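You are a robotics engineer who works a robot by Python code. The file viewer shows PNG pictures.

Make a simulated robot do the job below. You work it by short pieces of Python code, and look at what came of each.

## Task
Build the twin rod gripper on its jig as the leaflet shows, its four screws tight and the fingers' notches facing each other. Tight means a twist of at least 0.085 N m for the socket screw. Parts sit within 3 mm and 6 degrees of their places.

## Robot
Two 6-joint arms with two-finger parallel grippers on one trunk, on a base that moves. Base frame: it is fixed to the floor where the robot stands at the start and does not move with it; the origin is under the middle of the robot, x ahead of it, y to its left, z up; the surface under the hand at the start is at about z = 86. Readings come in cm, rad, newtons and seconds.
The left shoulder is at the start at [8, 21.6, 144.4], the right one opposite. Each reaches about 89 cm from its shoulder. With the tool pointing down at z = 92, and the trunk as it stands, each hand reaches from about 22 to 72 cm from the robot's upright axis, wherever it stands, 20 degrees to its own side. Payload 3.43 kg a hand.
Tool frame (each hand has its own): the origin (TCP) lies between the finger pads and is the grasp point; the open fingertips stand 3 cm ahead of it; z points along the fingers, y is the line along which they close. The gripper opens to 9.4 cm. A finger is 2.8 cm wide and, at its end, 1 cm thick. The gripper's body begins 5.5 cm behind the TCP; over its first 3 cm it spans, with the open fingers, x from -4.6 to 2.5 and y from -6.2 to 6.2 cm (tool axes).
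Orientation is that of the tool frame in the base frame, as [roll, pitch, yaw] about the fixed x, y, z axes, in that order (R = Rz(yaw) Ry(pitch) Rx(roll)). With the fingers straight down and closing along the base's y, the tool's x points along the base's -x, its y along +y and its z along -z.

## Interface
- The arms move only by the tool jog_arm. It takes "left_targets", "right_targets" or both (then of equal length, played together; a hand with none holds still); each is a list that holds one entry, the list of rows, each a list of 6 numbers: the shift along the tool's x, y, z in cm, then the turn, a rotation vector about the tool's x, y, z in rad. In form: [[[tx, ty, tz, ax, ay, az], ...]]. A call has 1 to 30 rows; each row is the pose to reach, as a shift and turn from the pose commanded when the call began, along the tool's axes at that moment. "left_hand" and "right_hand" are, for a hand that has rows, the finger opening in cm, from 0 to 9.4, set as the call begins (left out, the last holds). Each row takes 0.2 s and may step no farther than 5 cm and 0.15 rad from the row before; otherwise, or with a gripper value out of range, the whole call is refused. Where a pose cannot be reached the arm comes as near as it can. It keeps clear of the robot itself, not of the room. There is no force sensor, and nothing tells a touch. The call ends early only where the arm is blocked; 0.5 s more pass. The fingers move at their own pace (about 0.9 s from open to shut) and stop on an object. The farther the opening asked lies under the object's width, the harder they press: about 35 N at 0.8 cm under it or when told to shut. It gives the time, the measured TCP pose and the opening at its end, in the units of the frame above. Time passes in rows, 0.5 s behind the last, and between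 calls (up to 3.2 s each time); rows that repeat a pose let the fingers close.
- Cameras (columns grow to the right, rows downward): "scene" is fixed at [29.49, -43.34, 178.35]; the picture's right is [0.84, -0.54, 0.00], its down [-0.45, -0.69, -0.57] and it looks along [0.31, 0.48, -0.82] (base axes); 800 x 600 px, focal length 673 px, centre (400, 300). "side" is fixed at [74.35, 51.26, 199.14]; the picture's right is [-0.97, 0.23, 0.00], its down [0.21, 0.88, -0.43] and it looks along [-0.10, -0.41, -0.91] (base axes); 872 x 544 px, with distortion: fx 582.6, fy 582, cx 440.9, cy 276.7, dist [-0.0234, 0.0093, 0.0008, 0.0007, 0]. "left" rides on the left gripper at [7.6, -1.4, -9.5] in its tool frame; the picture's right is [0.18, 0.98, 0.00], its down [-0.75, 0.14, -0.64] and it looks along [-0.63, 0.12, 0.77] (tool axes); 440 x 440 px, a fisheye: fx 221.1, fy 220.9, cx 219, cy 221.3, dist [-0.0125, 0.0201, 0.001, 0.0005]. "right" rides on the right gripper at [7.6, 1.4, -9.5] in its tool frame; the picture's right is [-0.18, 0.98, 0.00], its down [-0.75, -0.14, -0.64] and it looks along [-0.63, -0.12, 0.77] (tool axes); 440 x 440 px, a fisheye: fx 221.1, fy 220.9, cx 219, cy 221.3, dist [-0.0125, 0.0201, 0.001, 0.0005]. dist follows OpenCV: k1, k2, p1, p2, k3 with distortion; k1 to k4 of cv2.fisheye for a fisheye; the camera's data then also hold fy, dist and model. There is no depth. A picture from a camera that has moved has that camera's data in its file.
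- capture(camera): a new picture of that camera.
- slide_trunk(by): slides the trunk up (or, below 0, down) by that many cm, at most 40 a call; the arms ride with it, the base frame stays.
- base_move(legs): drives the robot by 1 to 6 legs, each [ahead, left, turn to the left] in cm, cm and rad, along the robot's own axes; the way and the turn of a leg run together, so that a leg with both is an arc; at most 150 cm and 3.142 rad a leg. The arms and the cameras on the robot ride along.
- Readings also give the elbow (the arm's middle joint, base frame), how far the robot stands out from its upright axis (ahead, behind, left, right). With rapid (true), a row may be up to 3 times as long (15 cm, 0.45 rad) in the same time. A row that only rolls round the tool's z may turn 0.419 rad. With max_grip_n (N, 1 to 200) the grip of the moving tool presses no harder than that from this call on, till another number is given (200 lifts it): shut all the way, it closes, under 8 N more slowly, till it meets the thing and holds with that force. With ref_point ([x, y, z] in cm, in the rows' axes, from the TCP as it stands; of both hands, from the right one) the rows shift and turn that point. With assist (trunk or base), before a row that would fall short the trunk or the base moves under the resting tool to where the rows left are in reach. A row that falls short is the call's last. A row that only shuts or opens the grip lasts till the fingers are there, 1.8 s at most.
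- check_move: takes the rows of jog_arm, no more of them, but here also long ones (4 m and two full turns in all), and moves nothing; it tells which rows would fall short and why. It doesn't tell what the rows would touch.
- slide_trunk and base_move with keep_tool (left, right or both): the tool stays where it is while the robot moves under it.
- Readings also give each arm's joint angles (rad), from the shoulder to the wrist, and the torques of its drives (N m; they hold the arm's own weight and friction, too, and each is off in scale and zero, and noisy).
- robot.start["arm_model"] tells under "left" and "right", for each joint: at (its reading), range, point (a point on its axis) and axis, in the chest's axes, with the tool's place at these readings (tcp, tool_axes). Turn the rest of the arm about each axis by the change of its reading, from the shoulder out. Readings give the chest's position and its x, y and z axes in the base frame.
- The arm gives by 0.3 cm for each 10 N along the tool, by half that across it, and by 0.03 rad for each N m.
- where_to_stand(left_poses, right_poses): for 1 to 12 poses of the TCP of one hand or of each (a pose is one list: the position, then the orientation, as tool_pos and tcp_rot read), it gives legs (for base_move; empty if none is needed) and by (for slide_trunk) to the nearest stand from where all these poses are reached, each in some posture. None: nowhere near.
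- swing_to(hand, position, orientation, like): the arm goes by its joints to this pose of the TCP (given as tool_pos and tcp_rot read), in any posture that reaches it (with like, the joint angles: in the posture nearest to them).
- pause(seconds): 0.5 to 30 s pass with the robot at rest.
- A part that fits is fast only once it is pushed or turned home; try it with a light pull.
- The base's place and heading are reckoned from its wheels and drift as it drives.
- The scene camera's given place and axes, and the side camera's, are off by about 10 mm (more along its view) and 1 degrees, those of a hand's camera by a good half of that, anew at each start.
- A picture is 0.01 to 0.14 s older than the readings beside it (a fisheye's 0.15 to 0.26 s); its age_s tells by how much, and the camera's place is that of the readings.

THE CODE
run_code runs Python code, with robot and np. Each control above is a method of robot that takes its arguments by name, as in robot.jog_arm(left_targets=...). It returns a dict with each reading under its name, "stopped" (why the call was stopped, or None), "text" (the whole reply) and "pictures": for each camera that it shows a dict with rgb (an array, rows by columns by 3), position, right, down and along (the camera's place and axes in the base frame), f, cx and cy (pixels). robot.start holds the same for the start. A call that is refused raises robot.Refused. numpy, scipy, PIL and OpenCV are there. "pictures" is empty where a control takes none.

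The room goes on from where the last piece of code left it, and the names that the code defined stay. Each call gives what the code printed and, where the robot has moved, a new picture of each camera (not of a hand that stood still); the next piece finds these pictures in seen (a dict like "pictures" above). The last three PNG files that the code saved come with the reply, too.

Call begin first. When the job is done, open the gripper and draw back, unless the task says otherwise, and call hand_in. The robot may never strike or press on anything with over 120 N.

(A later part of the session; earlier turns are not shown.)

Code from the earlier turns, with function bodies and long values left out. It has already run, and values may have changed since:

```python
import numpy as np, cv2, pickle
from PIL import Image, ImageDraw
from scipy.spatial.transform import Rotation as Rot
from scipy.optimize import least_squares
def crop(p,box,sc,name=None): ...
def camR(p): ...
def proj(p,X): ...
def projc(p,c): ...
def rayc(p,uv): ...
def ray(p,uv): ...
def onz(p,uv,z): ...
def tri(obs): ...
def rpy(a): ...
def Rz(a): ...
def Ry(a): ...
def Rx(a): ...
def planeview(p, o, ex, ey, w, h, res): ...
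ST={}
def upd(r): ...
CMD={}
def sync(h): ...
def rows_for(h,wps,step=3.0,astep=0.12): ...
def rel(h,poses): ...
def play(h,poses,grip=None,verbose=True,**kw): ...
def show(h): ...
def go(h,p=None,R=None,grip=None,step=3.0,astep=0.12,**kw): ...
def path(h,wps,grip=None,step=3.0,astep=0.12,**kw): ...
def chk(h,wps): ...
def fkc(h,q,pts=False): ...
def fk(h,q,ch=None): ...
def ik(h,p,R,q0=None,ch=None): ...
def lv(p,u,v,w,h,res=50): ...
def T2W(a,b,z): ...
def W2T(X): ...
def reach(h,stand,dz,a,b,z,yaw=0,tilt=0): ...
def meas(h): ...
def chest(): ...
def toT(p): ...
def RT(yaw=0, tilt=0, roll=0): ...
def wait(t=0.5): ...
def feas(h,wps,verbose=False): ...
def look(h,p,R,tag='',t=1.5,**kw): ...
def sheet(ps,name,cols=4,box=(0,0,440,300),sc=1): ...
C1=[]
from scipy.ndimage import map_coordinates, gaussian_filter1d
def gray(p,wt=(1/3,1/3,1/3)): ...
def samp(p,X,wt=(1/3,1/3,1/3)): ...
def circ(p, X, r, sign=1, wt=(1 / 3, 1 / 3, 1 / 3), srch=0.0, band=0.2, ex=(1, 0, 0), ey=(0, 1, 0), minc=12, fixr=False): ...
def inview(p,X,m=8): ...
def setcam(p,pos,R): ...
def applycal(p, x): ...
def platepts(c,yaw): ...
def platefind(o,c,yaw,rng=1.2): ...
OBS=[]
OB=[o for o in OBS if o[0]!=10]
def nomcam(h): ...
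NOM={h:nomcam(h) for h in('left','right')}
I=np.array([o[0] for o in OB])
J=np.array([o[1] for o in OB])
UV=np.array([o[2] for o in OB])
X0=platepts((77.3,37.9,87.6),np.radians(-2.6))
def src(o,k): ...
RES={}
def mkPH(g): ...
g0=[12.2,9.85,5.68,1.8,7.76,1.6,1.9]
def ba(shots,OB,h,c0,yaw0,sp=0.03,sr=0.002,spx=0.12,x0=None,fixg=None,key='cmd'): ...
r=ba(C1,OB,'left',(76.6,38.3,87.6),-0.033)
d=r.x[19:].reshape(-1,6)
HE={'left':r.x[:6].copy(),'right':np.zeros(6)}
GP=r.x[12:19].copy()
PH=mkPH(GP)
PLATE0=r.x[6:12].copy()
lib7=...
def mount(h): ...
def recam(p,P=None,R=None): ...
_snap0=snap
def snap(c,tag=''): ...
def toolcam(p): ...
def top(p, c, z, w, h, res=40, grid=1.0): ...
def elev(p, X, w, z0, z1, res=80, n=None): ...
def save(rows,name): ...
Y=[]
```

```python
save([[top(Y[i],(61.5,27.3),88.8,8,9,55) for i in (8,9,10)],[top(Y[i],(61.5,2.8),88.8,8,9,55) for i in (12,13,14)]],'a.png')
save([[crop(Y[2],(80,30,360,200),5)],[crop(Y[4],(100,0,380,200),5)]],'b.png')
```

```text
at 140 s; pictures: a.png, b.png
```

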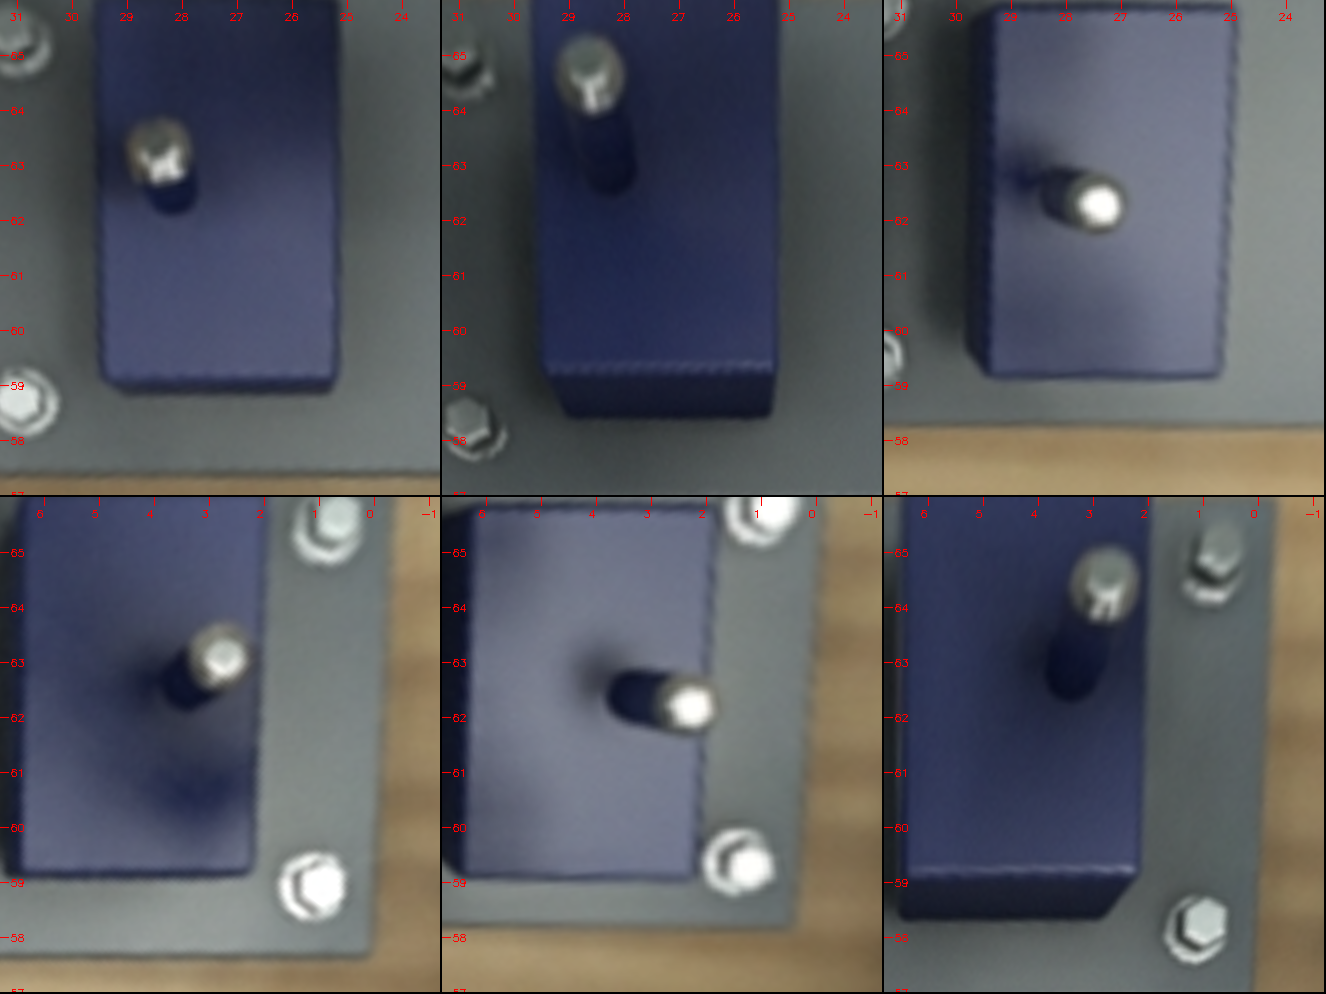

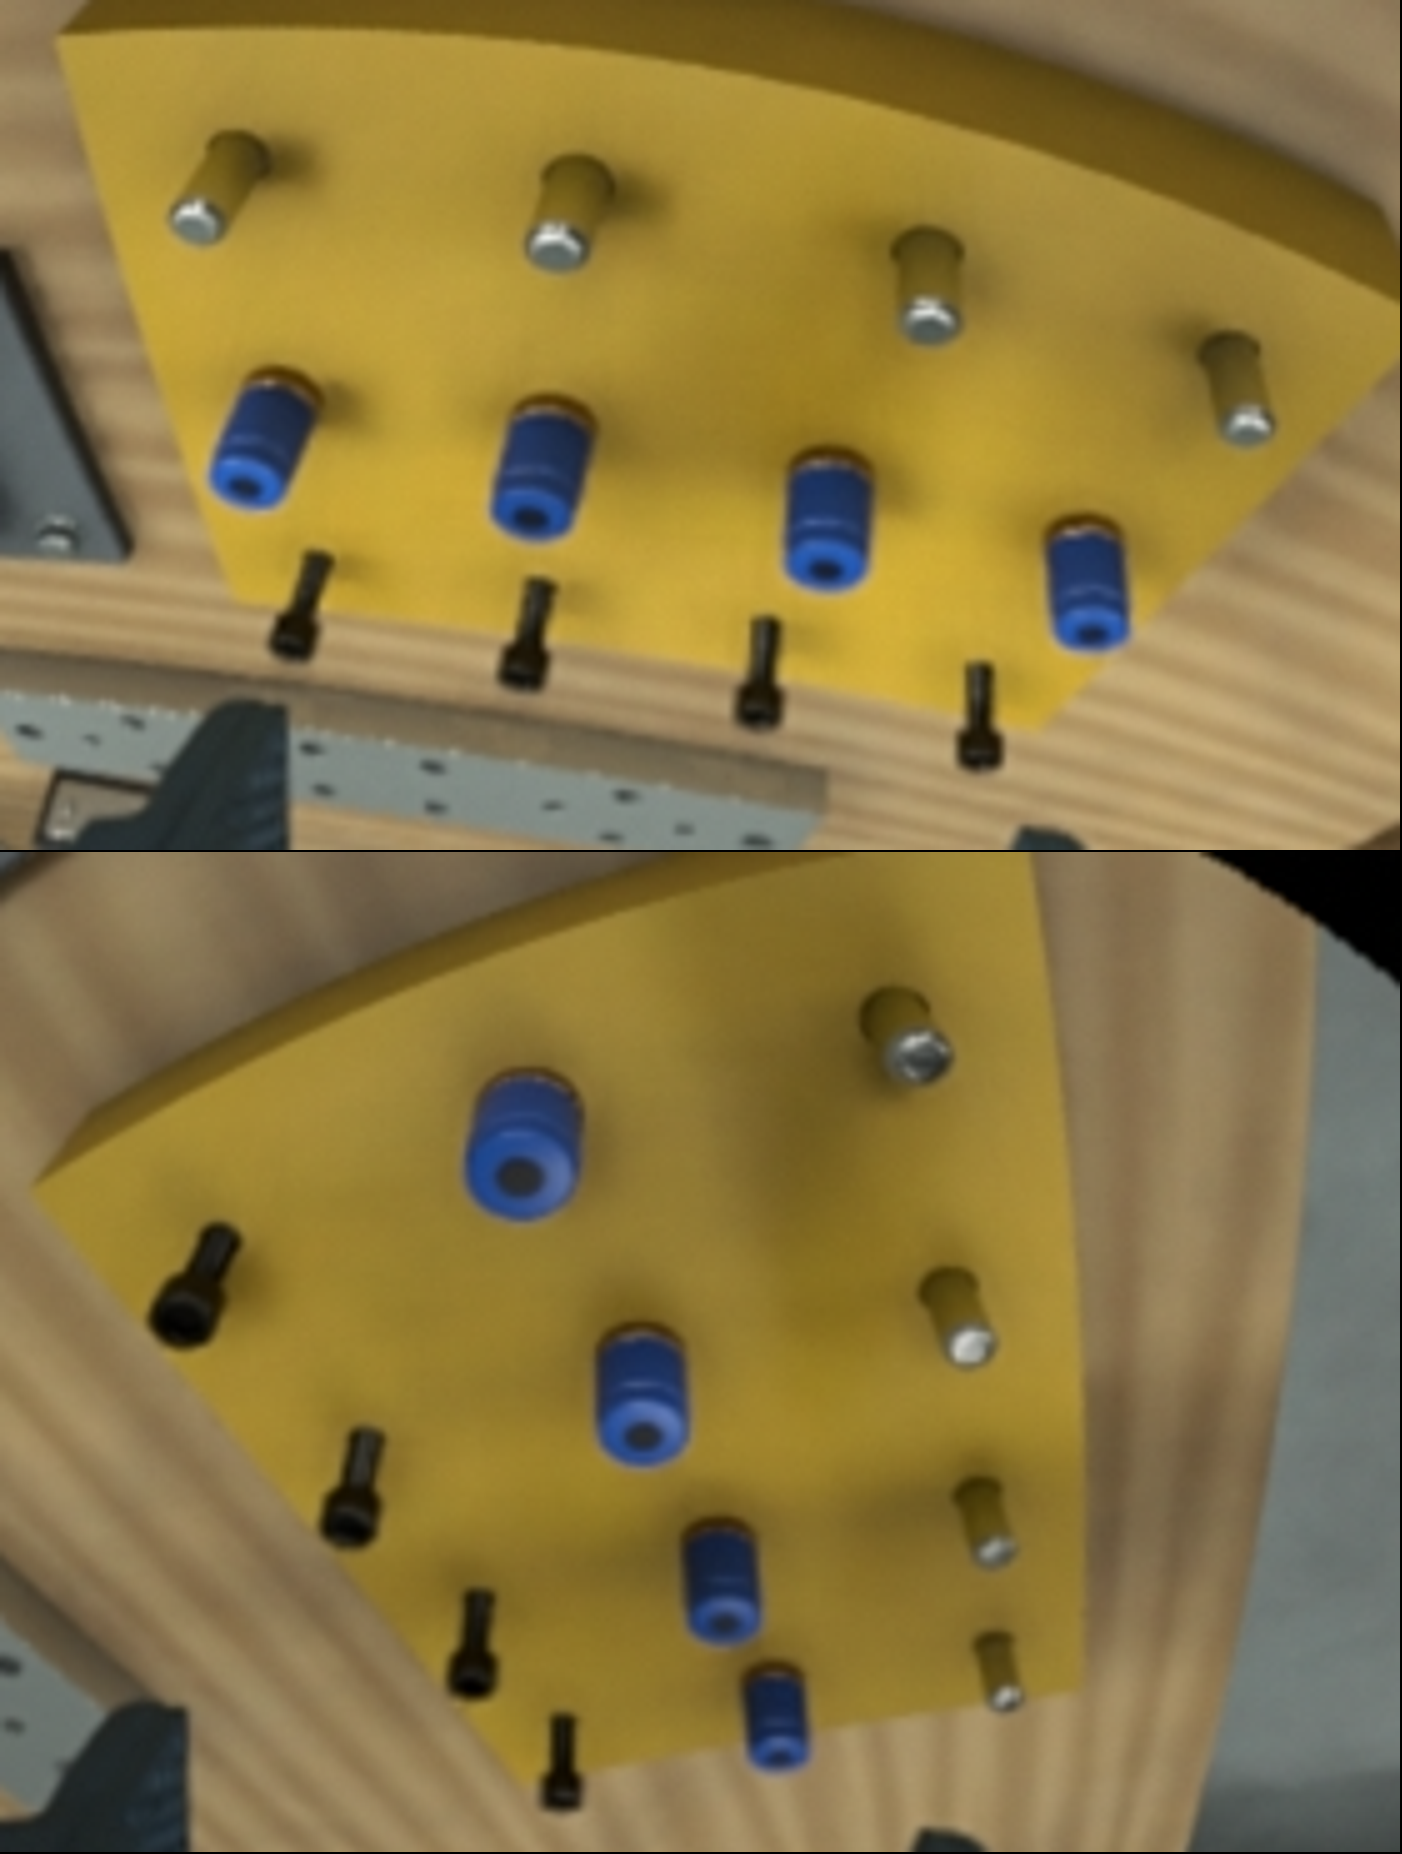

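```python
lib8=r'''
def tri3(obs):
    # obs: (picture, any 3D point on the ray)
    return tri([(p,proj(p,X)[0]) for p,X in obs])
def mcirc(ps,X,r,iters=3,maxr=0.04,verbose=True,**kw):
    X=np.array(X,float); srch=kw.pop('srch',0.3)
    for it in range(iters):
        ob=[];rs=[]
        for p in ps:
            if not inview(p,X): continue
            f=circ(p,X,r,srch=srch if it==0 else 0.12,**kw)
            if f and f[2]<maxr and f[3]>0.6: ob.append((p,f[0])); rs.append(f[1])
        if len(ob)<2: print('few'); return None
        X,e=tri3(ob)
    if verbose: print(X,'r',np.round(np.mean(rs),3),'px',e)
    return X
'''
open('lib8.py','w').write(lib8); exec(lib8)
def tp_(c,w,h,res,z,px): return np.array([c[0]+h/2-px[1]/res,c[1]+w/2-px[0]/res,z])
A=tri3([(Y[i],tp_((61.5,27.3),8,9,55,88.8,px)) for i,px in ((8,(160,153)),(9,(149,75)),(10,(213,203)))]); print(A)
B=tri3([(Y[i],tp_((61.5,2.8),8,9,55,88.8,px)) for i,px in ((12,(220,160)),(13,(246,209)),(14,(221,86)))]); print(B)
save([[top(Y[i],A[0],A[0][2],3,3,110,.5) for i in (8,9,10,11)],[top(Y[i],B[0],B[0][2],3,3,110,.5) for i in (12,13,14,11)],[elev(Y[9],A[0],4,88,92.5,100),elev(Y[14],B[0],4,88,92.5,100),elev(Y[0],A[0],4,88,92.5,100)]],'a.png')
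save([[top(Y[i],(58,46),91,20,16,33) for i in (0,3)],[top(Y[i],(58,46),91,20,16,33) for i in (6,2)]],'b.png')
```

```text
(array([62.244, 28.116, 91.076]), [0.88, 0.74, 0.44])
(array([62.204,  3.563, 91.105]), [0.73, 0.43, 0.59])
at 140 s; pictures: a.png, b.png
```

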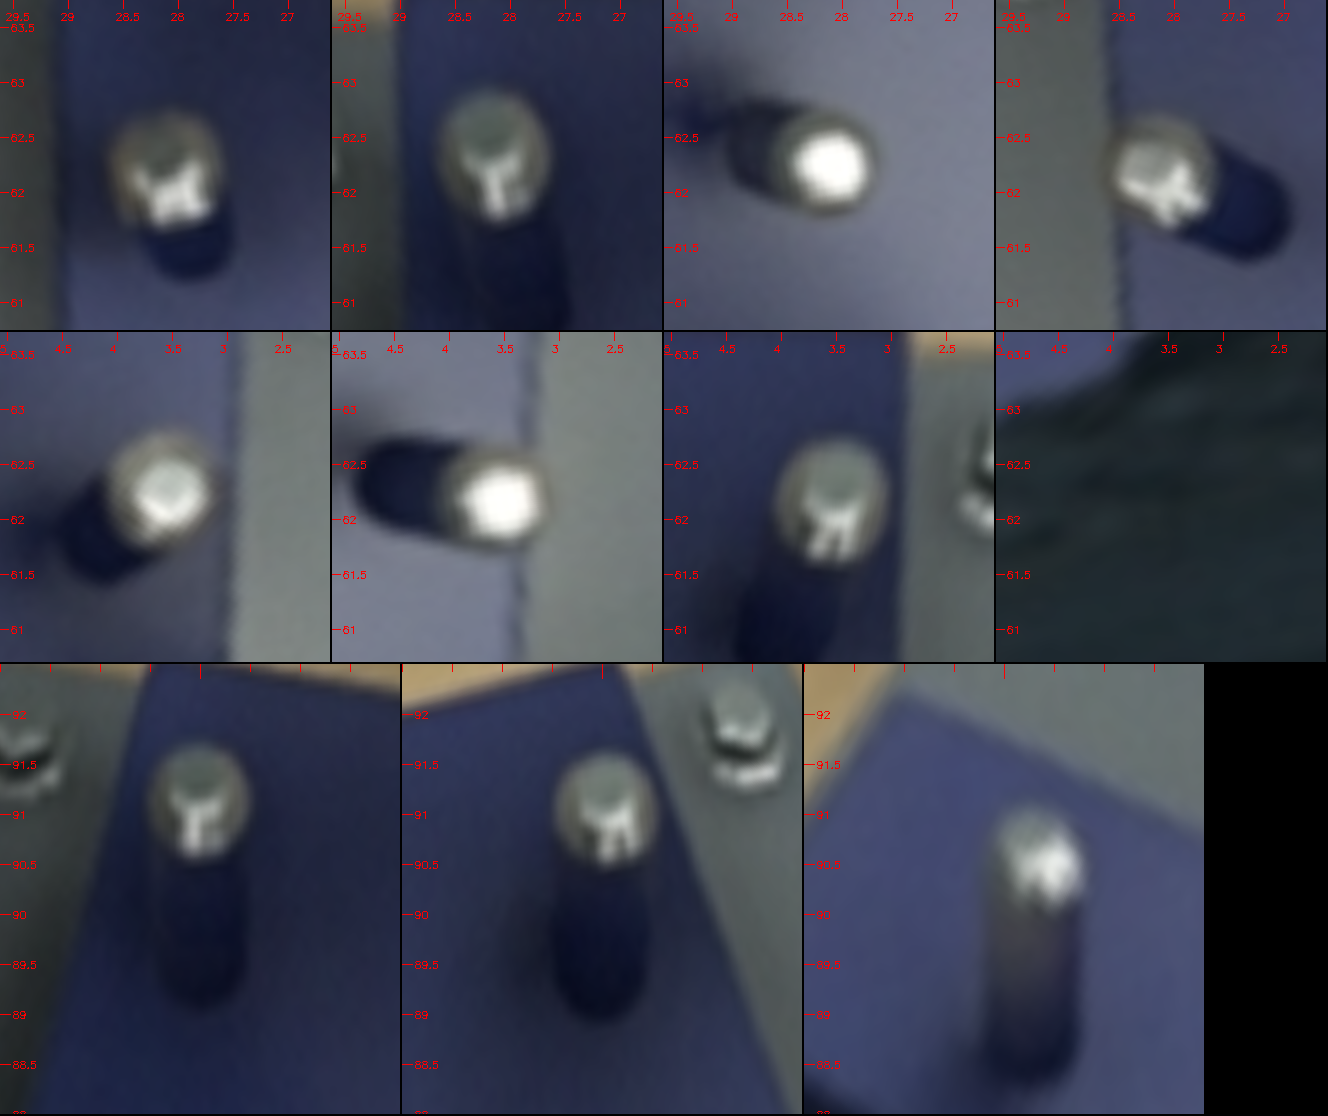

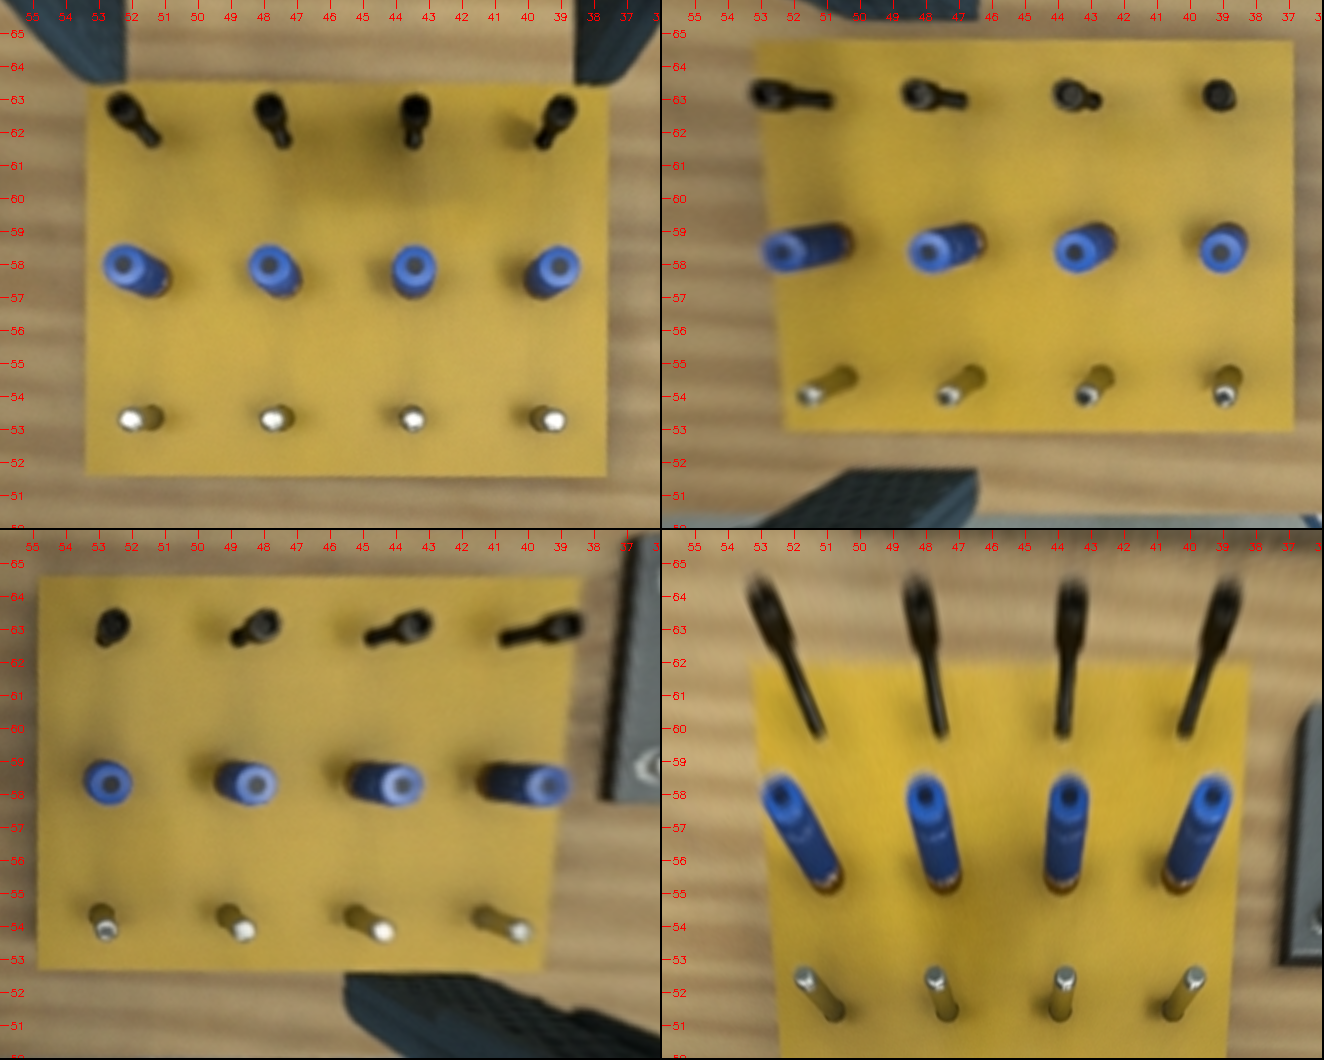

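```python
for o in C1+Y:
    a=src(o,'avg'); print(o['id'],o['cp'],a[0]-o['cp'],Rot.from_matrix(a[1]@o['cR'].T).as_rotvec()*100,o['ch'][0],o['q'][[0,1,3,4,5,6]])
```

```text
12 [ 72.  40. 102.] [-0.109  0.039 -0.009] [ 0.293 -0.616 -0.238] [ 16.778  15.018 150.18 ] [ 0.073  0.243  1.641  0.01  -1.702 -0.077]
13 [77. 38. 95.] [-0.014 -0.027  0.004] [ 0.363  0.029 -0.092] [ 16.789  15.01  150.18 ] [ 0.019  0.499  1.04  -0.003 -1.539 -0.024]
14 [77. 32. 95.] [ 0.028 -0.026  0.064] [ 0.411  0.043 -0.1  ] [ 16.861  15.124 150.21 ] [-0.094  0.506  1.031 -0.003 -1.538  0.089]
15 [76. 44. 95.] [ 0.021 -0.008  0.008] [ 0.13  -0.142 -0.199] [ 16.791  15.061 150.26 ] [ 0.138  0.482  1.068 -0.002 -1.548 -0.143]
16 [76. 38. 97.] [ 0.065 -0.077 -0.034] [ 0.091 -0.107 -0.343] [ 16.789  15.071 150.26 ] [ 0.023  0.461  1.168 -0.002 -1.627  0.756]
17 [76. 40. 97.] [ 0.038 -0.09  -0.01 ] [0.037 0.183 0.046] [ 16.789  15.071 150.26 ] [ 0.061  0.464  1.159  0.    -1.627  1.506]
18 [76. 38. 97.] [0.098 0.08  0.047] [0.275 0.058 0.076] [ 16.779  15.069 150.26 ] [-0.056  0.344  1.328 -0.197 -1.496  0.836]
19 [80. 38. 96.] [ 0.057 -0.088  0.032] [-0.023 -0.413  0.012] [ 16.789  15.071 150.26 ] [ 0.024  0.312  1.302  0.012 -1.173 -0.03 ]
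20 [86. 40. 99.] [ 0.048 -0.    -0.049] [ 0.213 -0.312  0.091] [ 16.789  15.071 150.26 ] [ 0.065  0.361  1.23   0.054 -0.894 -0.087]
21 [78. 36. 98.] [ 0.012 -0.005 -0.021] [-0.224 -0.514  0.054] [ 16.789  15.071 150.26 ] [ 0.059  0.401  1.271  0.197 -1.492 -0.846]
22 [76. 36. 97.] [-0.025  0.029 -0.002] [ 0.198 -0.051  0.032] [ 16.789  15.071 150.26 ] [-0.017  0.457  1.171 -0.002 -1.628 -1.559]
23 [76. 38. 97.] [-0.022 -0.161  0.045] [0.112 0.047 0.104] [ 16.789  15.071 150.26 ] [ 0.023  0.459  1.173  0.    -1.632 -0.81 ]
24 [77. 38. 98.] [-0.024 -0.008 -0.053] [ 0.03  -0.327 -0.205] [ 16.789  15.071 150.26 ] [-0.115  0.443  1.187 -0.356 -1.578  0.115]
25 [77. 38. 98.] [ 0.007 -0.028  0.128] [ 0.345 -0.438 -0.055] [ 16.823  15.107 150.29 ] [ 0.159  0.454  1.169  0.356 -1.592 -0.166]
26 [ 74.  38. 102.] [-0.039 -0.085  0.005] [ 0.055 -0.001  0.056] [ 16.823  15.107 150.29 ] [ 0.023  0.398  1.422 -0.002 -1.82  -0.024]
27 [78. 38. 93.] [-0.07  -0.021 -0.005] [ 0.101 -0.063  0.156] [ 16.779  15.008 150.25 ] [ 0.021  0.553  0.885 -0.002 -1.438 -0.023]
29 [62. 45. 99.] [-0.048 -0.094  0.06 ] [ 0.142 -0.059  0.175] [ 16.779  15.008 150.25 ] [ 0.215  0.08   1.77  -0.002 -1.848 -0.218]
30 [58. 45. 99.] [-0.006 -0.104  0.056] [-0.038 -0.05   0.106] [ 16.77   15.007 150.25 ] [ 0.284 -0.169  2.011  0.073 -1.59  -0.276]
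31 [56. 46. 98.] [ 0.469 -0.198  0.2  ] [ 0.249  9.227 -0.21 ] [ 16.76   15.005 150.25 ] [ 0.422 -0.38   2.061  0.262 -1.131 -0.473]
32 [59. 45. 99.] [ 0.538 -0.179 -0.137] [ 0.075  9.566 -0.381] [ 16.77   15.007 150.25 ] [ 0.215  0.063  1.782 -0.023 -1.936  1.344]
33 [59. 44. 99.] [ 0.612 -0.237 -0.074] [-0.187  9.455 -0.277] [ 16.839  15.191 150.21 ] [-0.058 -0.112  1.904 -0.456 -1.625  1.014]
34 [ 60.  46. 100.] [ 0.58  -0.282 -0.171] [-0.166  8.931  0.352] [ 16.931  15.126 150.3  ] [ 0.234  0.099  1.768 -0.021 -1.955 -0.241]
35 [59. 47. 99.] [ 0.486 -0.251 -0.036] [0.177 9.296 0.045] [ 16.931  15.126 150.3  ] [ 0.265  0.077  1.766 -0.028 -1.932 -1.848]
36 [ 60.  40. 100.] [ 0.446 -0.355 -0.209] [ 0.288  9.081 -0.126] [ 16.931  15.126 150.3  ] [ 0.077  0.073  1.799 -0.01  -1.963 -0.871]
37 [63. 27. 98.] [ 0.404 -0.205 -0.432] [ 0.113  9.416 -0.334] [ 16.931  15.126 150.3  ] [-0.243  0.175  1.602  0.021 -1.868  0.243]
38 [63. 27. 98.] [ 0.323 -0.204 -0.431] [-0.02   9.859 -0.085] [ 16.943  15.118 150.3  ] [-0.321 -0.105  1.869 -0.131 -1.36   0.316]
39 [63. 25. 98.] [ 0.331 -0.21  -0.428] [ 0.05   9.221 -0.132] [ 16.931  15.126 150.3  ] [-0.288  0.187  1.583  0.028 -1.862 -1.281]
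40 [63. 15. 99.] [ 0.44  -0.249 -0.582] [ 0.224  9.3   -0.297] [ 16.931  15.126 150.3  ] [-0.499  0.302  1.452  0.042 -1.838 -0.284]
41 [63.  4. 98.] [ 0.224 -0.3   -0.428] [ 0.164  9.447 -0.294] [ 16.931  15.126 150.3  ] [-0.688  0.489  1.136  0.058 -1.7   -0.099]
42 [63.  4. 98.] [ 0.325 -0.303 -0.514] [0.429 9.83  0.009] [ 16.933  15.116 150.3  ] [-0.686  0.494  1.126  0.059 -1.696 -0.883]
43 [63.  4. 98.] [ 0.361 -0.244 -0.466] [ 0.216  9.69  -0.209] [ 16.933  15.116 150.3  ] [-0.766  0.194  1.517 -0.148 -1.302  0.429]
at 140 s; pictures: none, as the robot has not moved
```

```python
lib9=r'''
EP={'left':[],'right':[]}
def readpose(o):
    t,Rm=NOM[o['cam']]; R=o['R0']@Rm.T; p=o['pos0']-R@t
    return (p+o['tp'])/2, Rot.from_matrix([R,o['tR']]).mean().as_matrix()
def fitT(ps):
    rp=[readpose(o) for o in ps]
    R=Rot.from_matrix([a[1]@o['cR'].T for a,o in zip(rp,ps)]).mean().as_matrix()
    t=np.mean([a[0]-R@o['cp'] for a,o in zip(rp,ps)],0)
    res=np.array([np.r_[a[0]-R@o['cp']-t,100*Rot.from_matrix(a[1]@(R@o['cR']).T).as_rotvec()] for a,o in zip(rp,ps)])
    print('anchor: turn',Rot.from_matrix(R).as_rotvec()*100,'shift',R@ps[-1]['cp']+t-ps[-1]['cp'],'scatter',res.std(0))
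    return R,t
def reanchor(h,ps,cur=True):
    R,t=fitT(ps)
    for o in ps: o['cp']=R@o['cp']+t; o['cR']=R@o['cR']; recam(o)
    if cur: CMD[h]=(R@CMD[h][0]+t,R@CMD[h][1])
def play(h,poses,grip=None,verbose=True,tol=(0.4,0.02),**kw):
    r=None; ST['stop']=False
    while poses:
        n=0; R0=CMD[h][1]
        while n<min(30,len(poses)) and np.linalg.norm(Rot.from_matrix(R0.T@poses[n][1]).as_rotvec())<2.8: n+=1
        ch,poses=poses[:n],poses[n:]
        a={h+'_targets':[rel(h,ch)]}
        if grip is not None: a[h+'_hand']=float(grip); grip=None
        r=upd(robot.jog_arm(**a,**kw))
        CMD[h]=(ch[-1][0].copy(),ch[-1][1].copy())
        p,R=meas(h); e=np.linalg.norm(p-CMD[h][0]); er=np.linalg.norm(Rot.from_matrix(R@CMD[h][1].T).as_rotvec())
        odd=[l for l in r['text'].split('\n') if not l.startswith(('time_s','left_','right_','trunk travel','robot x','stands out','chest ','left joints allow','right joints allow'))]
        if r['stopped'] or odd or e>tol[0] or er>tol[1]:
            print('CHECK',r['stopped'],odd,'dev',round(e,2),round(er,3)); show(h); ST['stop']=True; return r
    if verbose: show(h)
    return r
'''
open('lib9.py','w').write(lib9); exec(lib9)
reanchor('left',C1+Y[:2],cur=False)
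reanchor('left',Y[2:])
go('left',(66,20,101),RT(0,5))
V=[((76,38,99),RT(0,0)),((77,36,97),RT(-60)),((76,37,97),RT(-90)),((75,37,97),RT(-125)),((74,38,97),RT(-160)),((76,38,99),RT(-90,15)),((78,38,96),RT(0,15)),((76,38,95),RT(0,-10)),((76,39,97),RT(60)),((75,39,97),RT(125)),((74,38,97),RT(165)),((76,40,99),RT(90,15)),((76,38,96),RT(30))]
C2=[]
for p,R in V:
    o=look('left',np.array(p,float),R,'cal')
    if o: C2.append(o); a=readpose(o); print(o['id'],a[0]-o['cp'],Rot.from_matrix(a[1]@o['cR'].T).as_rotvec()*100)
sheet(C2,'a.png')
```

```text
anchor: turn [ 0.139 -0.152 -0.018] shift [-0.    -0.036 -0.003] scatter [0.049 0.059 0.048 0.157 0.221 0.144]
anchor: turn [ 0.124  9.409 -0.149] shift [ 0.321 -0.249 -0.492] scatter [0.062 0.048 0.044 0.167 0.266 0.192]
left t=142 pos [ 66.037  19.93  101.02 ] err [ 0.037 -0.07   0.02 ] rerr [-0.004 -0.004 -0.004] w 9.41
44 [-0.086  0.146  0.082] [-0.012 -0.16   0.071]
45 [ 0.009 -0.002  0.016] [-0.058  0.04   0.164]
46 [-0.011 -0.061 -0.105] [-0.128  0.06   0.172]
47 [-0.031  0.052 -0.035] [-0.158  0.162  0.465]
48 [ 0.034  0.054 -0.046] [0.001 0.415 0.385]
49 [-0.118  0.019  0.039] [-0.371 -0.266  0.01 ]
50 [-0.024  0.029 -0.018] [-0.155  0.225 -0.184]
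51 [-0.022  0.034 -0.033] [ 0.045 -0.343 -0.238]
52 [ 0.037 -0.    -0.152] [-0.335  0.006 -0.1  ]
53 [-0.04   0.046  0.011] [-0.317 -0.132 -0.285]
54 [ 0.021  0.049 -0.025] [-0.09  -0.393  0.267]
55 [-0.017  0.072 -0.076] [-0.105 -0.277  0.051]
56 [-0.043 -0.097  0.054] [-0.115  0.012  0.09 ]
at 188 s; pictures: scene, left, side, a.png
```

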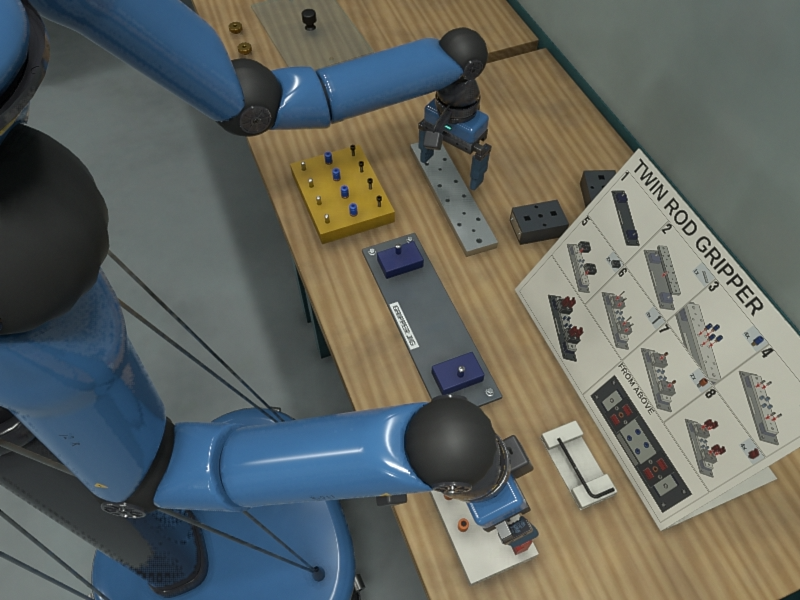

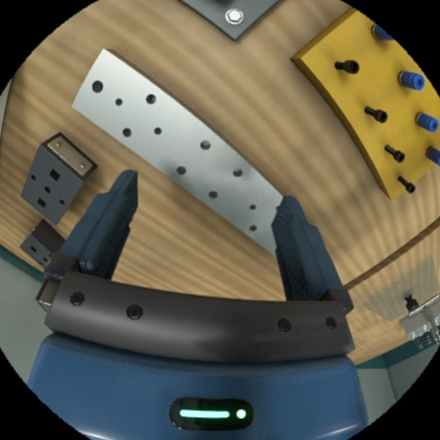

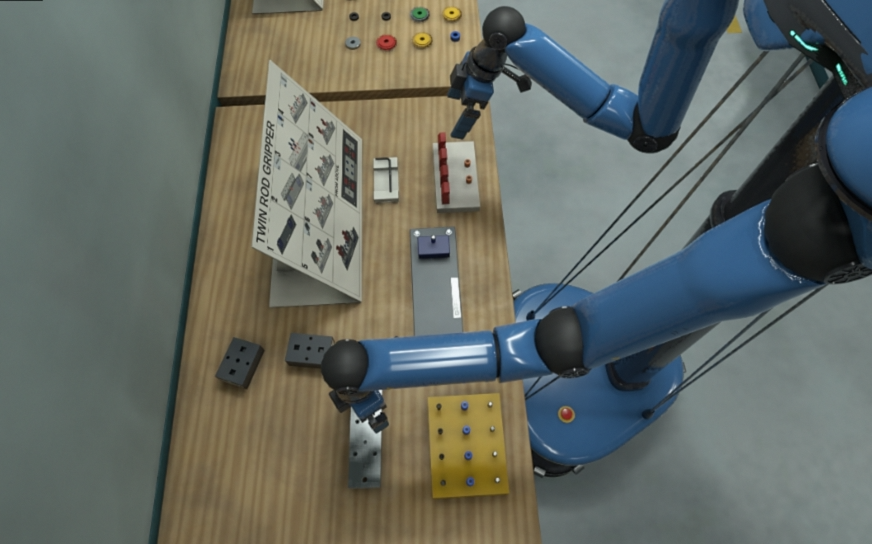

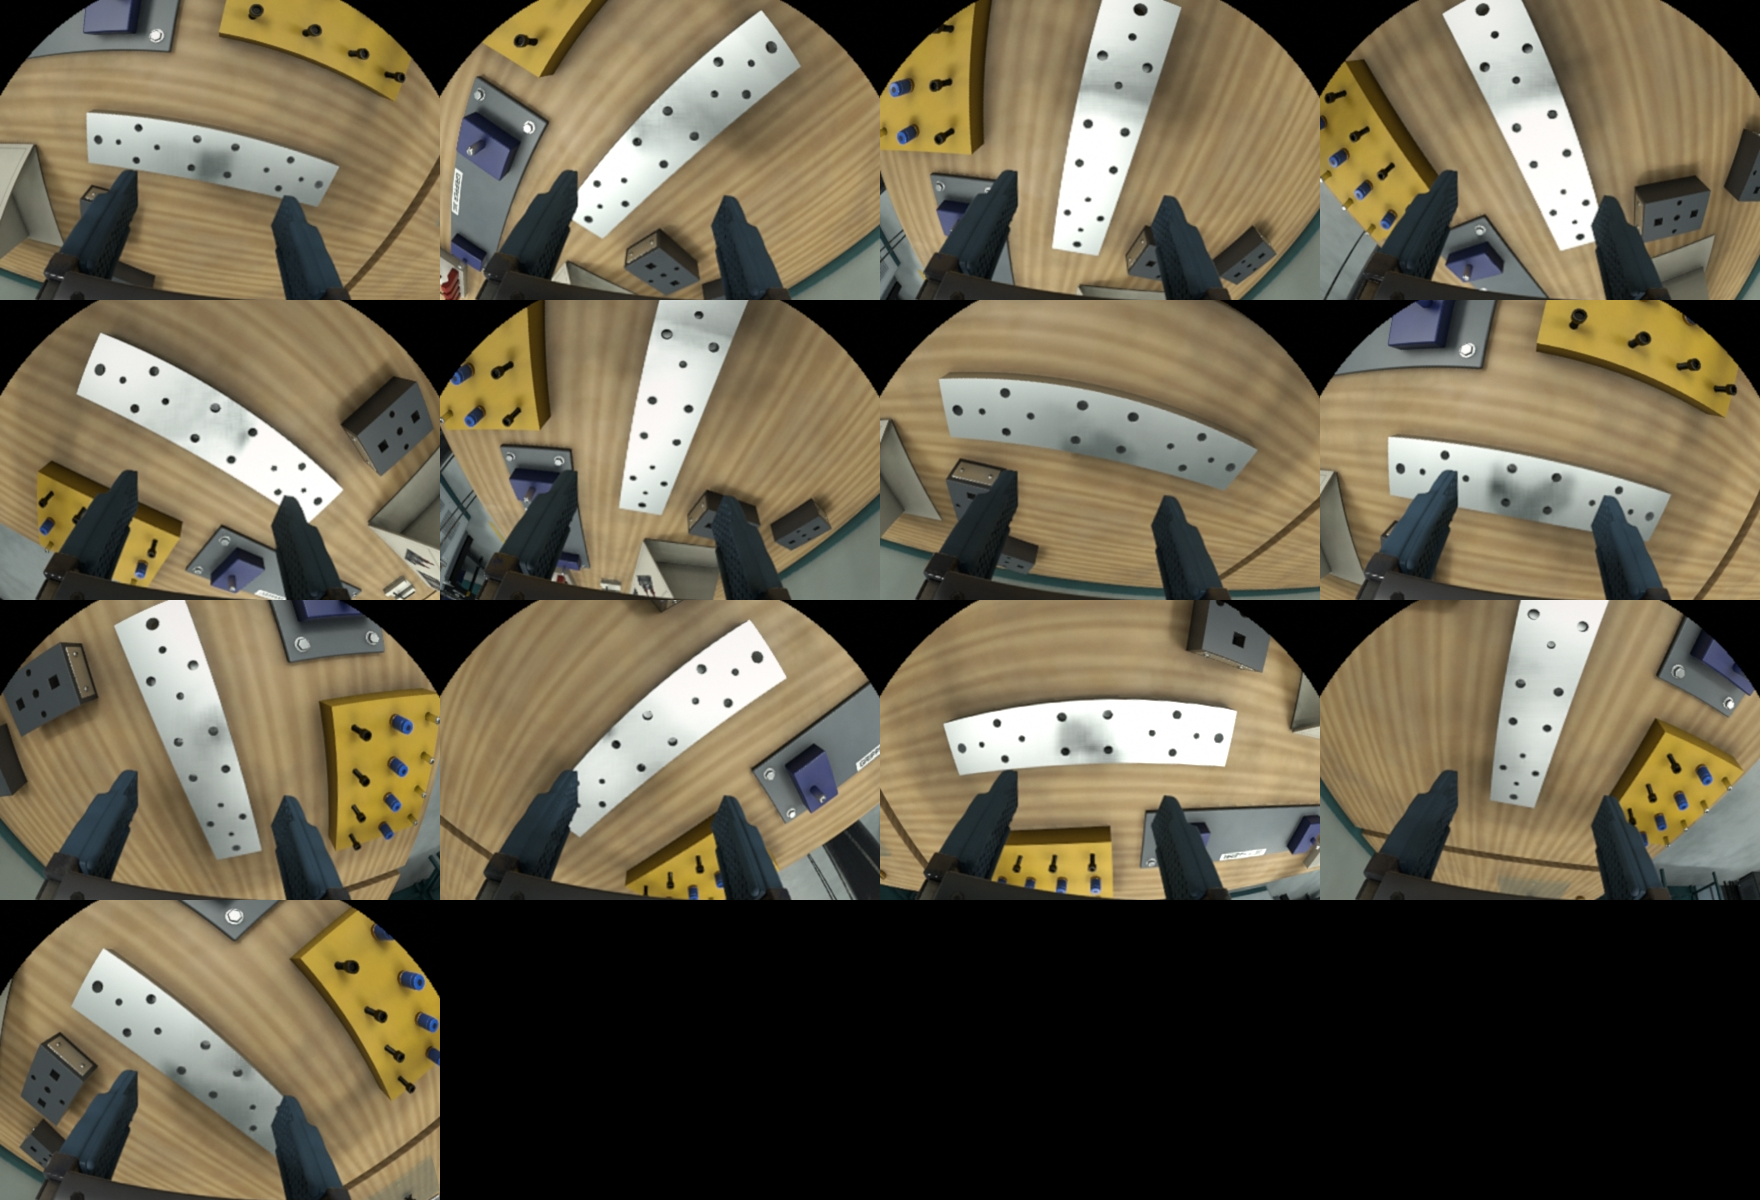

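```python
reanchor('left',Y[2:]+C2)
def plateobs(shots,c,rv,srch=0.25):
    X=np.array(c)+np.c_[PH[:,:2],np.zeros(14)]@Rot.from_rotvec(rv).as_matrix().T; OB=[]
    for i,o in enumerate(shots):
        for j in range(14):
            if not inview(o,X[j]): continue
            f=circ(o,X[j],PH[j,2],srch=srch)
            if f and f[2]<0.025 and f[3]>0.9 and abs(f[1]-PH[j,2])<0.04: OB.append((i,j,proj(o,f[0])[0],f[1]))
    return OB
CC=[o for i,o in enumerate(C1) if i!=8]+C2
OB=plateobs(CC,PLATE0[:3],PLATE0[3:]); print(np.bincount([o[0] for o in OB]))
r=ba(CC,OB,'left',PLATE0[:3],-0.035)
d=r.x[19:].reshape(-1,6)
rd=np.array([np.r_[readpose(o)[0]-o['cp'],Rot.from_matrix(readpose(o)[1]@o['cR'].T).as_rotvec()] for o in CC])
print(np.c_[d[:,:3],d[:,3:]*100]); print('std',d.std(0),rd.std(0),'corr',[np.corrcoef(d[:,k],rd[:,k])[0,1].round(2) for k in range(6)])
```

```text
anchor: turn [-0.069 -0.025  0.033] shift [-0.012  0.014 -0.012] scatter [0.055 0.054 0.055 0.163 0.249 0.209]
[12 12 12 12 13 12 11 14 14 13 12 14 14 14 13 13 12 11 13 12  9 14 12 11 11 14  9 10]
px rms 0.06580170332958418
mount [0.392 0.468 0.58 ] [ 0.128  0.953 -0.599] +- [0.022 0.021 0.046] [0.076 0.164 0.175]
plate [76.595 38.316 87.577] [ 0.001  0.    -0.036] g [12.242  9.853  5.673  1.79   7.76   1.593  1.892]
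[[ 0.054  0.047 -0.027  0.349 -0.206 -0.129]
 [ 0.004 -0.007  0.005  0.154  0.003 -0.269]
 [-0.015  0.012  0.031  0.253 -0.003 -0.231]
 [-0.01  -0.007 -0.079  0.013  0.062 -0.174]
 [ 0.05   0.    -0.024  0.039 -0.055 -0.371]
 [-0.005 -0.013 -0.048 -0.234  0.11   0.149]
 [ 0.024  0.03   0.051  0.329 -0.025  0.2  ]
 [-0.008 -0.025 -0.041 -0.057 -0.102 -0.078]
 [ 0.018  0.049 -0.026 -0.206 -0.204  0.074]
 [ 0.001  0.004 -0.016  0.118  0.011  0.121]
 [-0.028 -0.024  0.008 -0.081  0.093  0.139]
 [-0.011 -0.034 -0.001 -0.103  0.047 -0.205]
 [ 0.02   0.01   0.013  0.109 -0.075 -0.196]
 [-0.036 -0.014  0.02  -0.09   0.116  0.038]
 [-0.035 -0.006 -0.044 -0.073  0.05   0.039]
 [-0.016  0.099  0.056  0.17   0.059  0.076]
 [ 0.006 -0.012  0.011 -0.114  0.008  0.191]
 [-0.026  0.001  0.003 -0.032  0.056  0.239]
 [-0.016 -0.005  0.02   0.099  0.059  0.512]
 [ 0.012 -0.033 -0.01   0.169 -0.009  0.341]
 [-0.014 -0.027  0.012 -0.063 -0.024  0.109]
 [-0.     0.008  0.016 -0.083  0.035 -0.32 ]
 [ 0.031  0.016 -0.004 -0.037 -0.097 -0.217]
 [-0.005 -0.014 -0.012 -0.204 -0.013 -0.061]
 [-0.006  0.006  0.031 -0.036  0.013 -0.078]
 [ 0.051 -0.001 -0.036  0.187 -0.118  0.135]
 [-0.004  0.01   0.036 -0.041  0.018  0.184]
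 [-0.007 -0.014  0.03  -0.057  0.059 -0.076]]
std [0.024 0.027 0.031 0.002 0.001 0.002] [0.047 0.058 0.053 0.002 0.002 0.002] corr [np.float64(0.29), np.float64(0.62), np.float64(0.42), np.float64(0.73), np.float64(0.69), np.float64(0.86)]
at 188 s; pictures: none, as the robot has not moved
```

```python
HE['left']=r.x[:6].copy(); GP=r.x[12:19].copy(); PH=mkPH(GP); PLATE0=r.x[6:12].copy()
lib10=r'''
def recam(p,P=None,R=None):
    t,Rm=mount(p['cam'])
    if P is None:
        a,b=readpose(p); P=p['cp']+0.3*(a-p['cp']); R=Rot.from_rotvec(0.6*Rot.from_matrix(b@p['cR'].T).as_rotvec()).as_matrix()@p['cR']
    p['P'],p['R']=P,R
    return setcam(p,P+R@t,R@Rm)
def above(h,X,yaw,z,back=0):
    R=RT(yaw); t=R@mount(h)[0]; p=np.array([X[0],X[1],0.])-t; p[2]=z
    return p-R[:,0]*(-back),R
'''
open('lib10.py','w').write(lib10); exec(lib10)
for o in C1+C2+Y: recam(o)
go('left',(70,30,99),RT(0),verbose=False)
J=[]
for X,yaws in (((62.3,27.8),(0,-90)),((62.3,3.4),(-90,0))):
    for yw in yaws:
        for back in (0.5,5):
            p,R=above('left',X,yw,96.5,back); print(p)
            if X[1]<10 and yw==-90: p[2]=98
            J.append(look('left',p,R,'jig'))
save([[top(J[i],(62.3,27.8),91.1,4,4,80,.5) for i in range(4)],[top(J[i],(62.3,3.4),91.1,4,4,80,.5) for i in range(4,8)]],'a.png')
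```

```text
[69.842 28.732 96.5  ]
[65.342 28.732 96.5  ]
[63.232 20.258 96.5  ]
[63.232 24.758 96.5  ]
[63.232 -4.142 96.5  ]
[63.232  0.358 96.5  ]
[69.842  4.332 96.5  ]
[65.342  4.332 96.5  ]
at 216 s; pictures: scene, left, side, a.png
```

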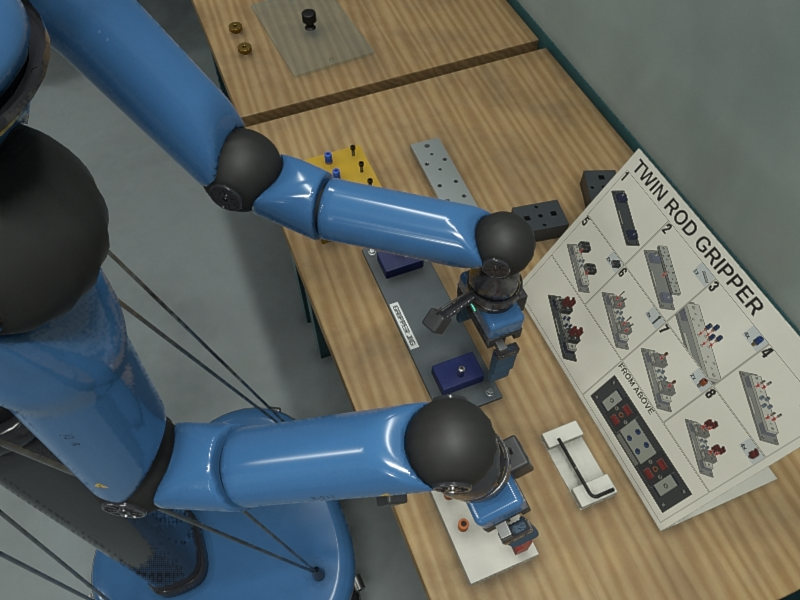

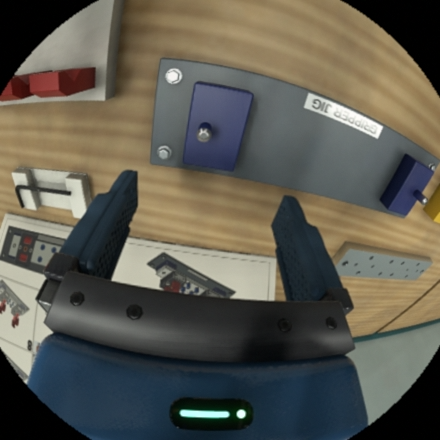

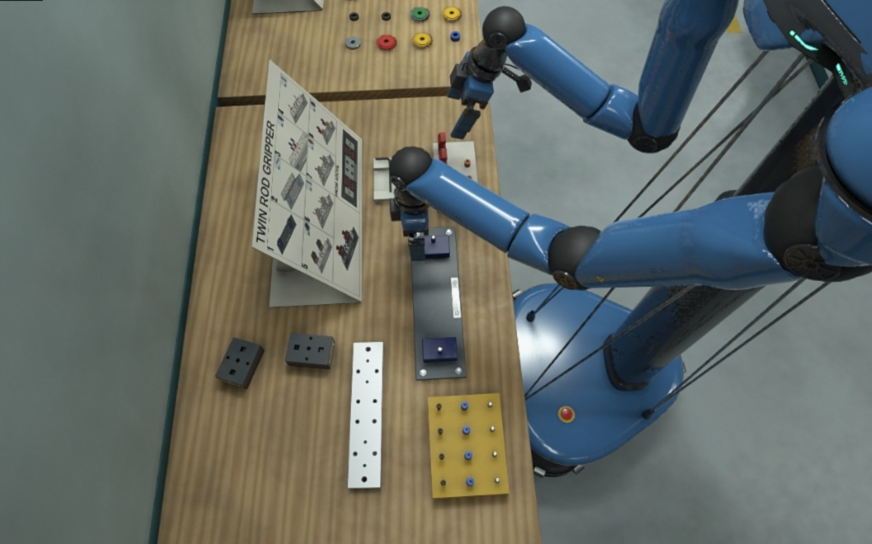

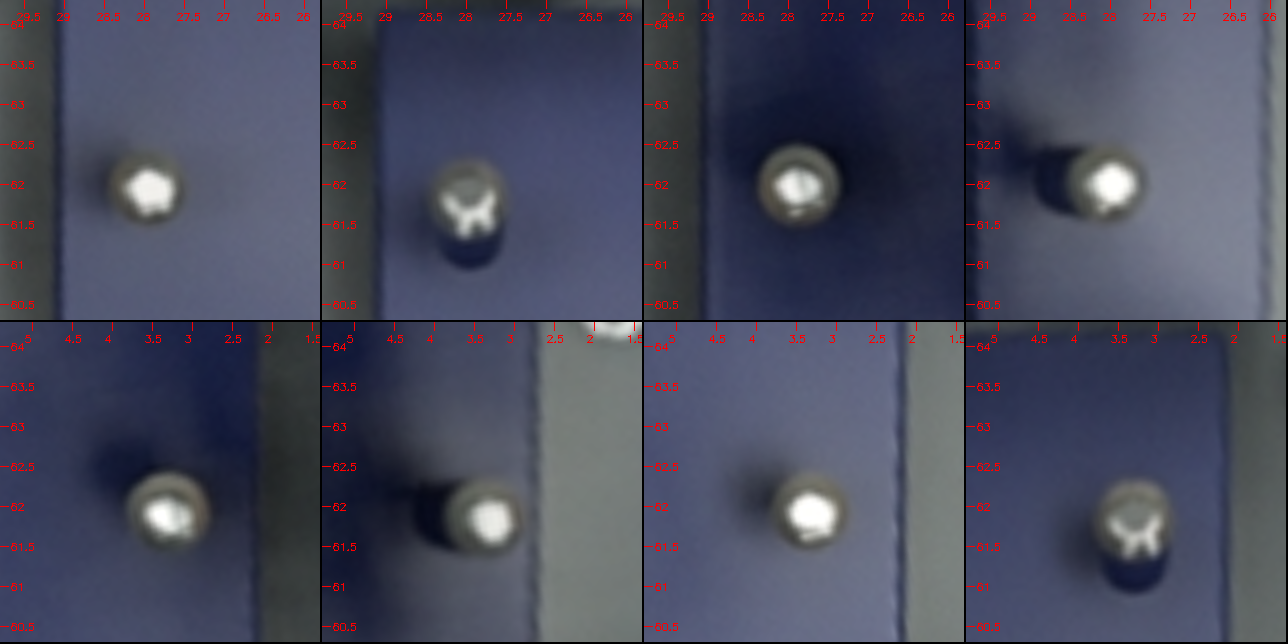

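```python
WB=(-1,0,1)  # blue minus red: pin tip is "dark" in it
for i in range(8):
    X=(61.95,27.95,90.8) if i<4 else (61.9,3.3,90.8)
    f=circ(J[i],X,0.5,wt=WB,srch=0.2,minc=8); print(i,f)
lib11=r'''
def edgefit(ps,model,x0,srch=3.0,iters=4,prior=None,ming=4,verbose=True,wt=None,sp=0.15):
    # model(x,p)->(points,tangents[,sign]); edges are sought across the projected tangent
    x=np.array(x0,float); xs=x.copy()
    for it in range(iters):
        s_=max(srch*0.6**it,1.3); obs=[]
        for p in ps:
            m=model(x,p); X,T=m[0],m[1]; uv=proj(p,X); t=proj(p,X+0.01*T)-uv; t/=np.linalg.norm(t,axis=1)[:,None]+1e-12
            n=np.c_[t[:,1],-t[:,0]]
            if len(m)>2: n*=np.sign(np.sum((proj(p,X+0.01*m[2])-uv)*n,1))[:,None]
            ts=np.arange(-s_-1,s_+1.01,0.25); U=uv[:,None]+n[:,None]*ts[None,:,None]
            if wt is None:
                G=np.sqrt(sum(gaussian_filter1d(map_coordinates(p['rgb'][...,c].astype(np.float32),[U[...,1],U[...,0]],order=3,mode='nearest'),1.5,axis=1,order=1,mode='nearest')**2 for c in range(3))/3)*4
            else:
                G=gaussian_filter1d(map_coordinates(gray(p,wt),[U[...,1],U[...,0]],order=3,mode='nearest'),1.5,axis=1,order=1,mode='nearest')*4
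                if len(m)<3: G=np.abs(G)
            k=np.argmax(G[:,3:-3],1)+3; i=np.arange(len(X)); a,b,c=G[i,k-1],G[i,k],G[i,k+1]
            ok=(b>ming)&(b>=a)&(b>=c)&(uv[:,0]>4)&(uv[:,1]>4)&(uv[:,0]<p['rgb'].shape[1]-5)&(uv[:,1]<p['rgb'].shape[0]-5)
            if p.get('model')=='fisheye': ok&=np.hypot(uv[:,0]-p['cx'],uv[:,1]-p['cy'])<242
            if 'mask' in p: ok&=~p['mask'][np.clip(uv[:,1].astype(int),0,439),np.clip(uv[:,0].astype(int),0,439)]
            d=ts[k]+0.25*0.5*(a-c)/np.minimum(a-2*b+c,-1e-9)
            obs.append((p,ok,uv+n*d[:,None],n))
        def f(x):
            r=[np.sum((proj(p,model(x,p)[0])-e)*n,1)[ok]/sp for p,ok,e,n in obs]
            if prior is not None: r.append((x-xs)/np.array(prior))
            return np.concatenate(r)
        s=least_squares(f,x,loss='cauchy',f_scale=2.0); x=s.x
    nn=sum(o[1].sum() for o in obs); res=s.fun[:nn]*sp
    ST['eobs']=obs; ST['eres']=res
    if verbose: print('fit',x,'n',nn,'mad',np.median(np.abs(res)).round(3),'in',(np.abs(res)<0.5).mean().round(2))
    return x
def seg(A,B,n=12,e=0.08):
    A=np.array(A,float);B=np.array(B,float); t=np.linspace(e,1-e,n)[:,None]
    return A+(B-A)*t,np.tile((B-A)/np.linalg.norm(B-A),(n,1))
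def cat(L): return tuple(np.vstack([l[k] for l in L]) for k in range(len(L[0])))
def rectm(c,yaw,la,lb,n=12):
    R=Rz(yaw); C=[np.array(c)+R@np.array([sa*la/2,sb*lb/2,0]) for sa,sb in((1,1),(-1,1),(-1,-1),(1,-1))]
    return cat([seg(C[i],C[(i+1)%4],n) for i in range(4)])
def overlay(p,X,box=None,sc=6,m=14,col=(255,0,0)):
    uv=proj(p,X)
    if box is None: box=tuple(int(v) for v in np.r_[uv.min(0)-m,uv.max(0)+m])
    im=np.array(crop(p,box,sc)).copy()
    for u in uv: cv2.circle(im,(int(round((u[0]-box[0]+.5)*sc-.5)),int(round((u[1]-box[1]+.5)*sc-.5))),1,col,-1)
    return im
'''
open('lib11.py','w').write(lib11); exec(lib11)
m=lambda x,p: rectm(x[:3],x[3],x[4],x[5])
xl=edgefit(J[:4]+[Y[9]],m,[61.95,27.1,88.6,0,6.4,4.2],srch=4)
xr=edgefit(J[4:]+[Y[14]],m,[61.9,4.1,88.6,0,6.4,4.2],srch=4)
save([[overlay(p,m(xl,p)[0],sc=4) for p in (J[1],J[3],Y[9])],[overlay(p,m(xr,p)[0],sc=4) for p in (J[5],J[7],Y[14])]],'a.png')
```

```text
0 (array([61.954, 27.958, 90.8  ]), np.float64(0.48693211173504686), 0.016989422820200488, np.float64(1.0))
1 (array([61.914, 27.969, 90.8  ]), np.float64(0.49989007941608166), 0.014600094189501719, np.float64(1.0))
2 (array([61.984, 27.855, 90.8  ]), np.float64(0.5166744366765963), 0.015367006246544886, np.float64(1.0))
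3 (array([62.   , 27.942, 90.8  ]), np.float64(0.494436448059783), 0.020181700381689795, np.float64(1.0))
4 (array([61.922,  3.287, 90.8  ]), np.float64(0.5123895046767167), 0.01813921128801728, np.float64(1.0))
5 (array([61.841,  3.272, 90.8  ]), np.float64(0.5042963756684608), 0.01683342339627701, np.float64(1.0))
6 (array([61.933,  3.329, 90.8  ]), np.float64(0.490487319168922), 0.01434880963587003, np.float64(1.0))
7 (array([61.918,  3.299, 90.8  ]), np.float64(0.5038105609172723), 0.013837731577175872, np.float64(1.0))
fit [61.962 27.096 88.918 -0.     6.676  4.22 ] n 237 mad 0.261 in 0.69
fit [61.889  4.037 88.947 -0.002  6.664  4.208] n 230 mad 0.347 in 0.65
at 216 s; pictures: a.png
```

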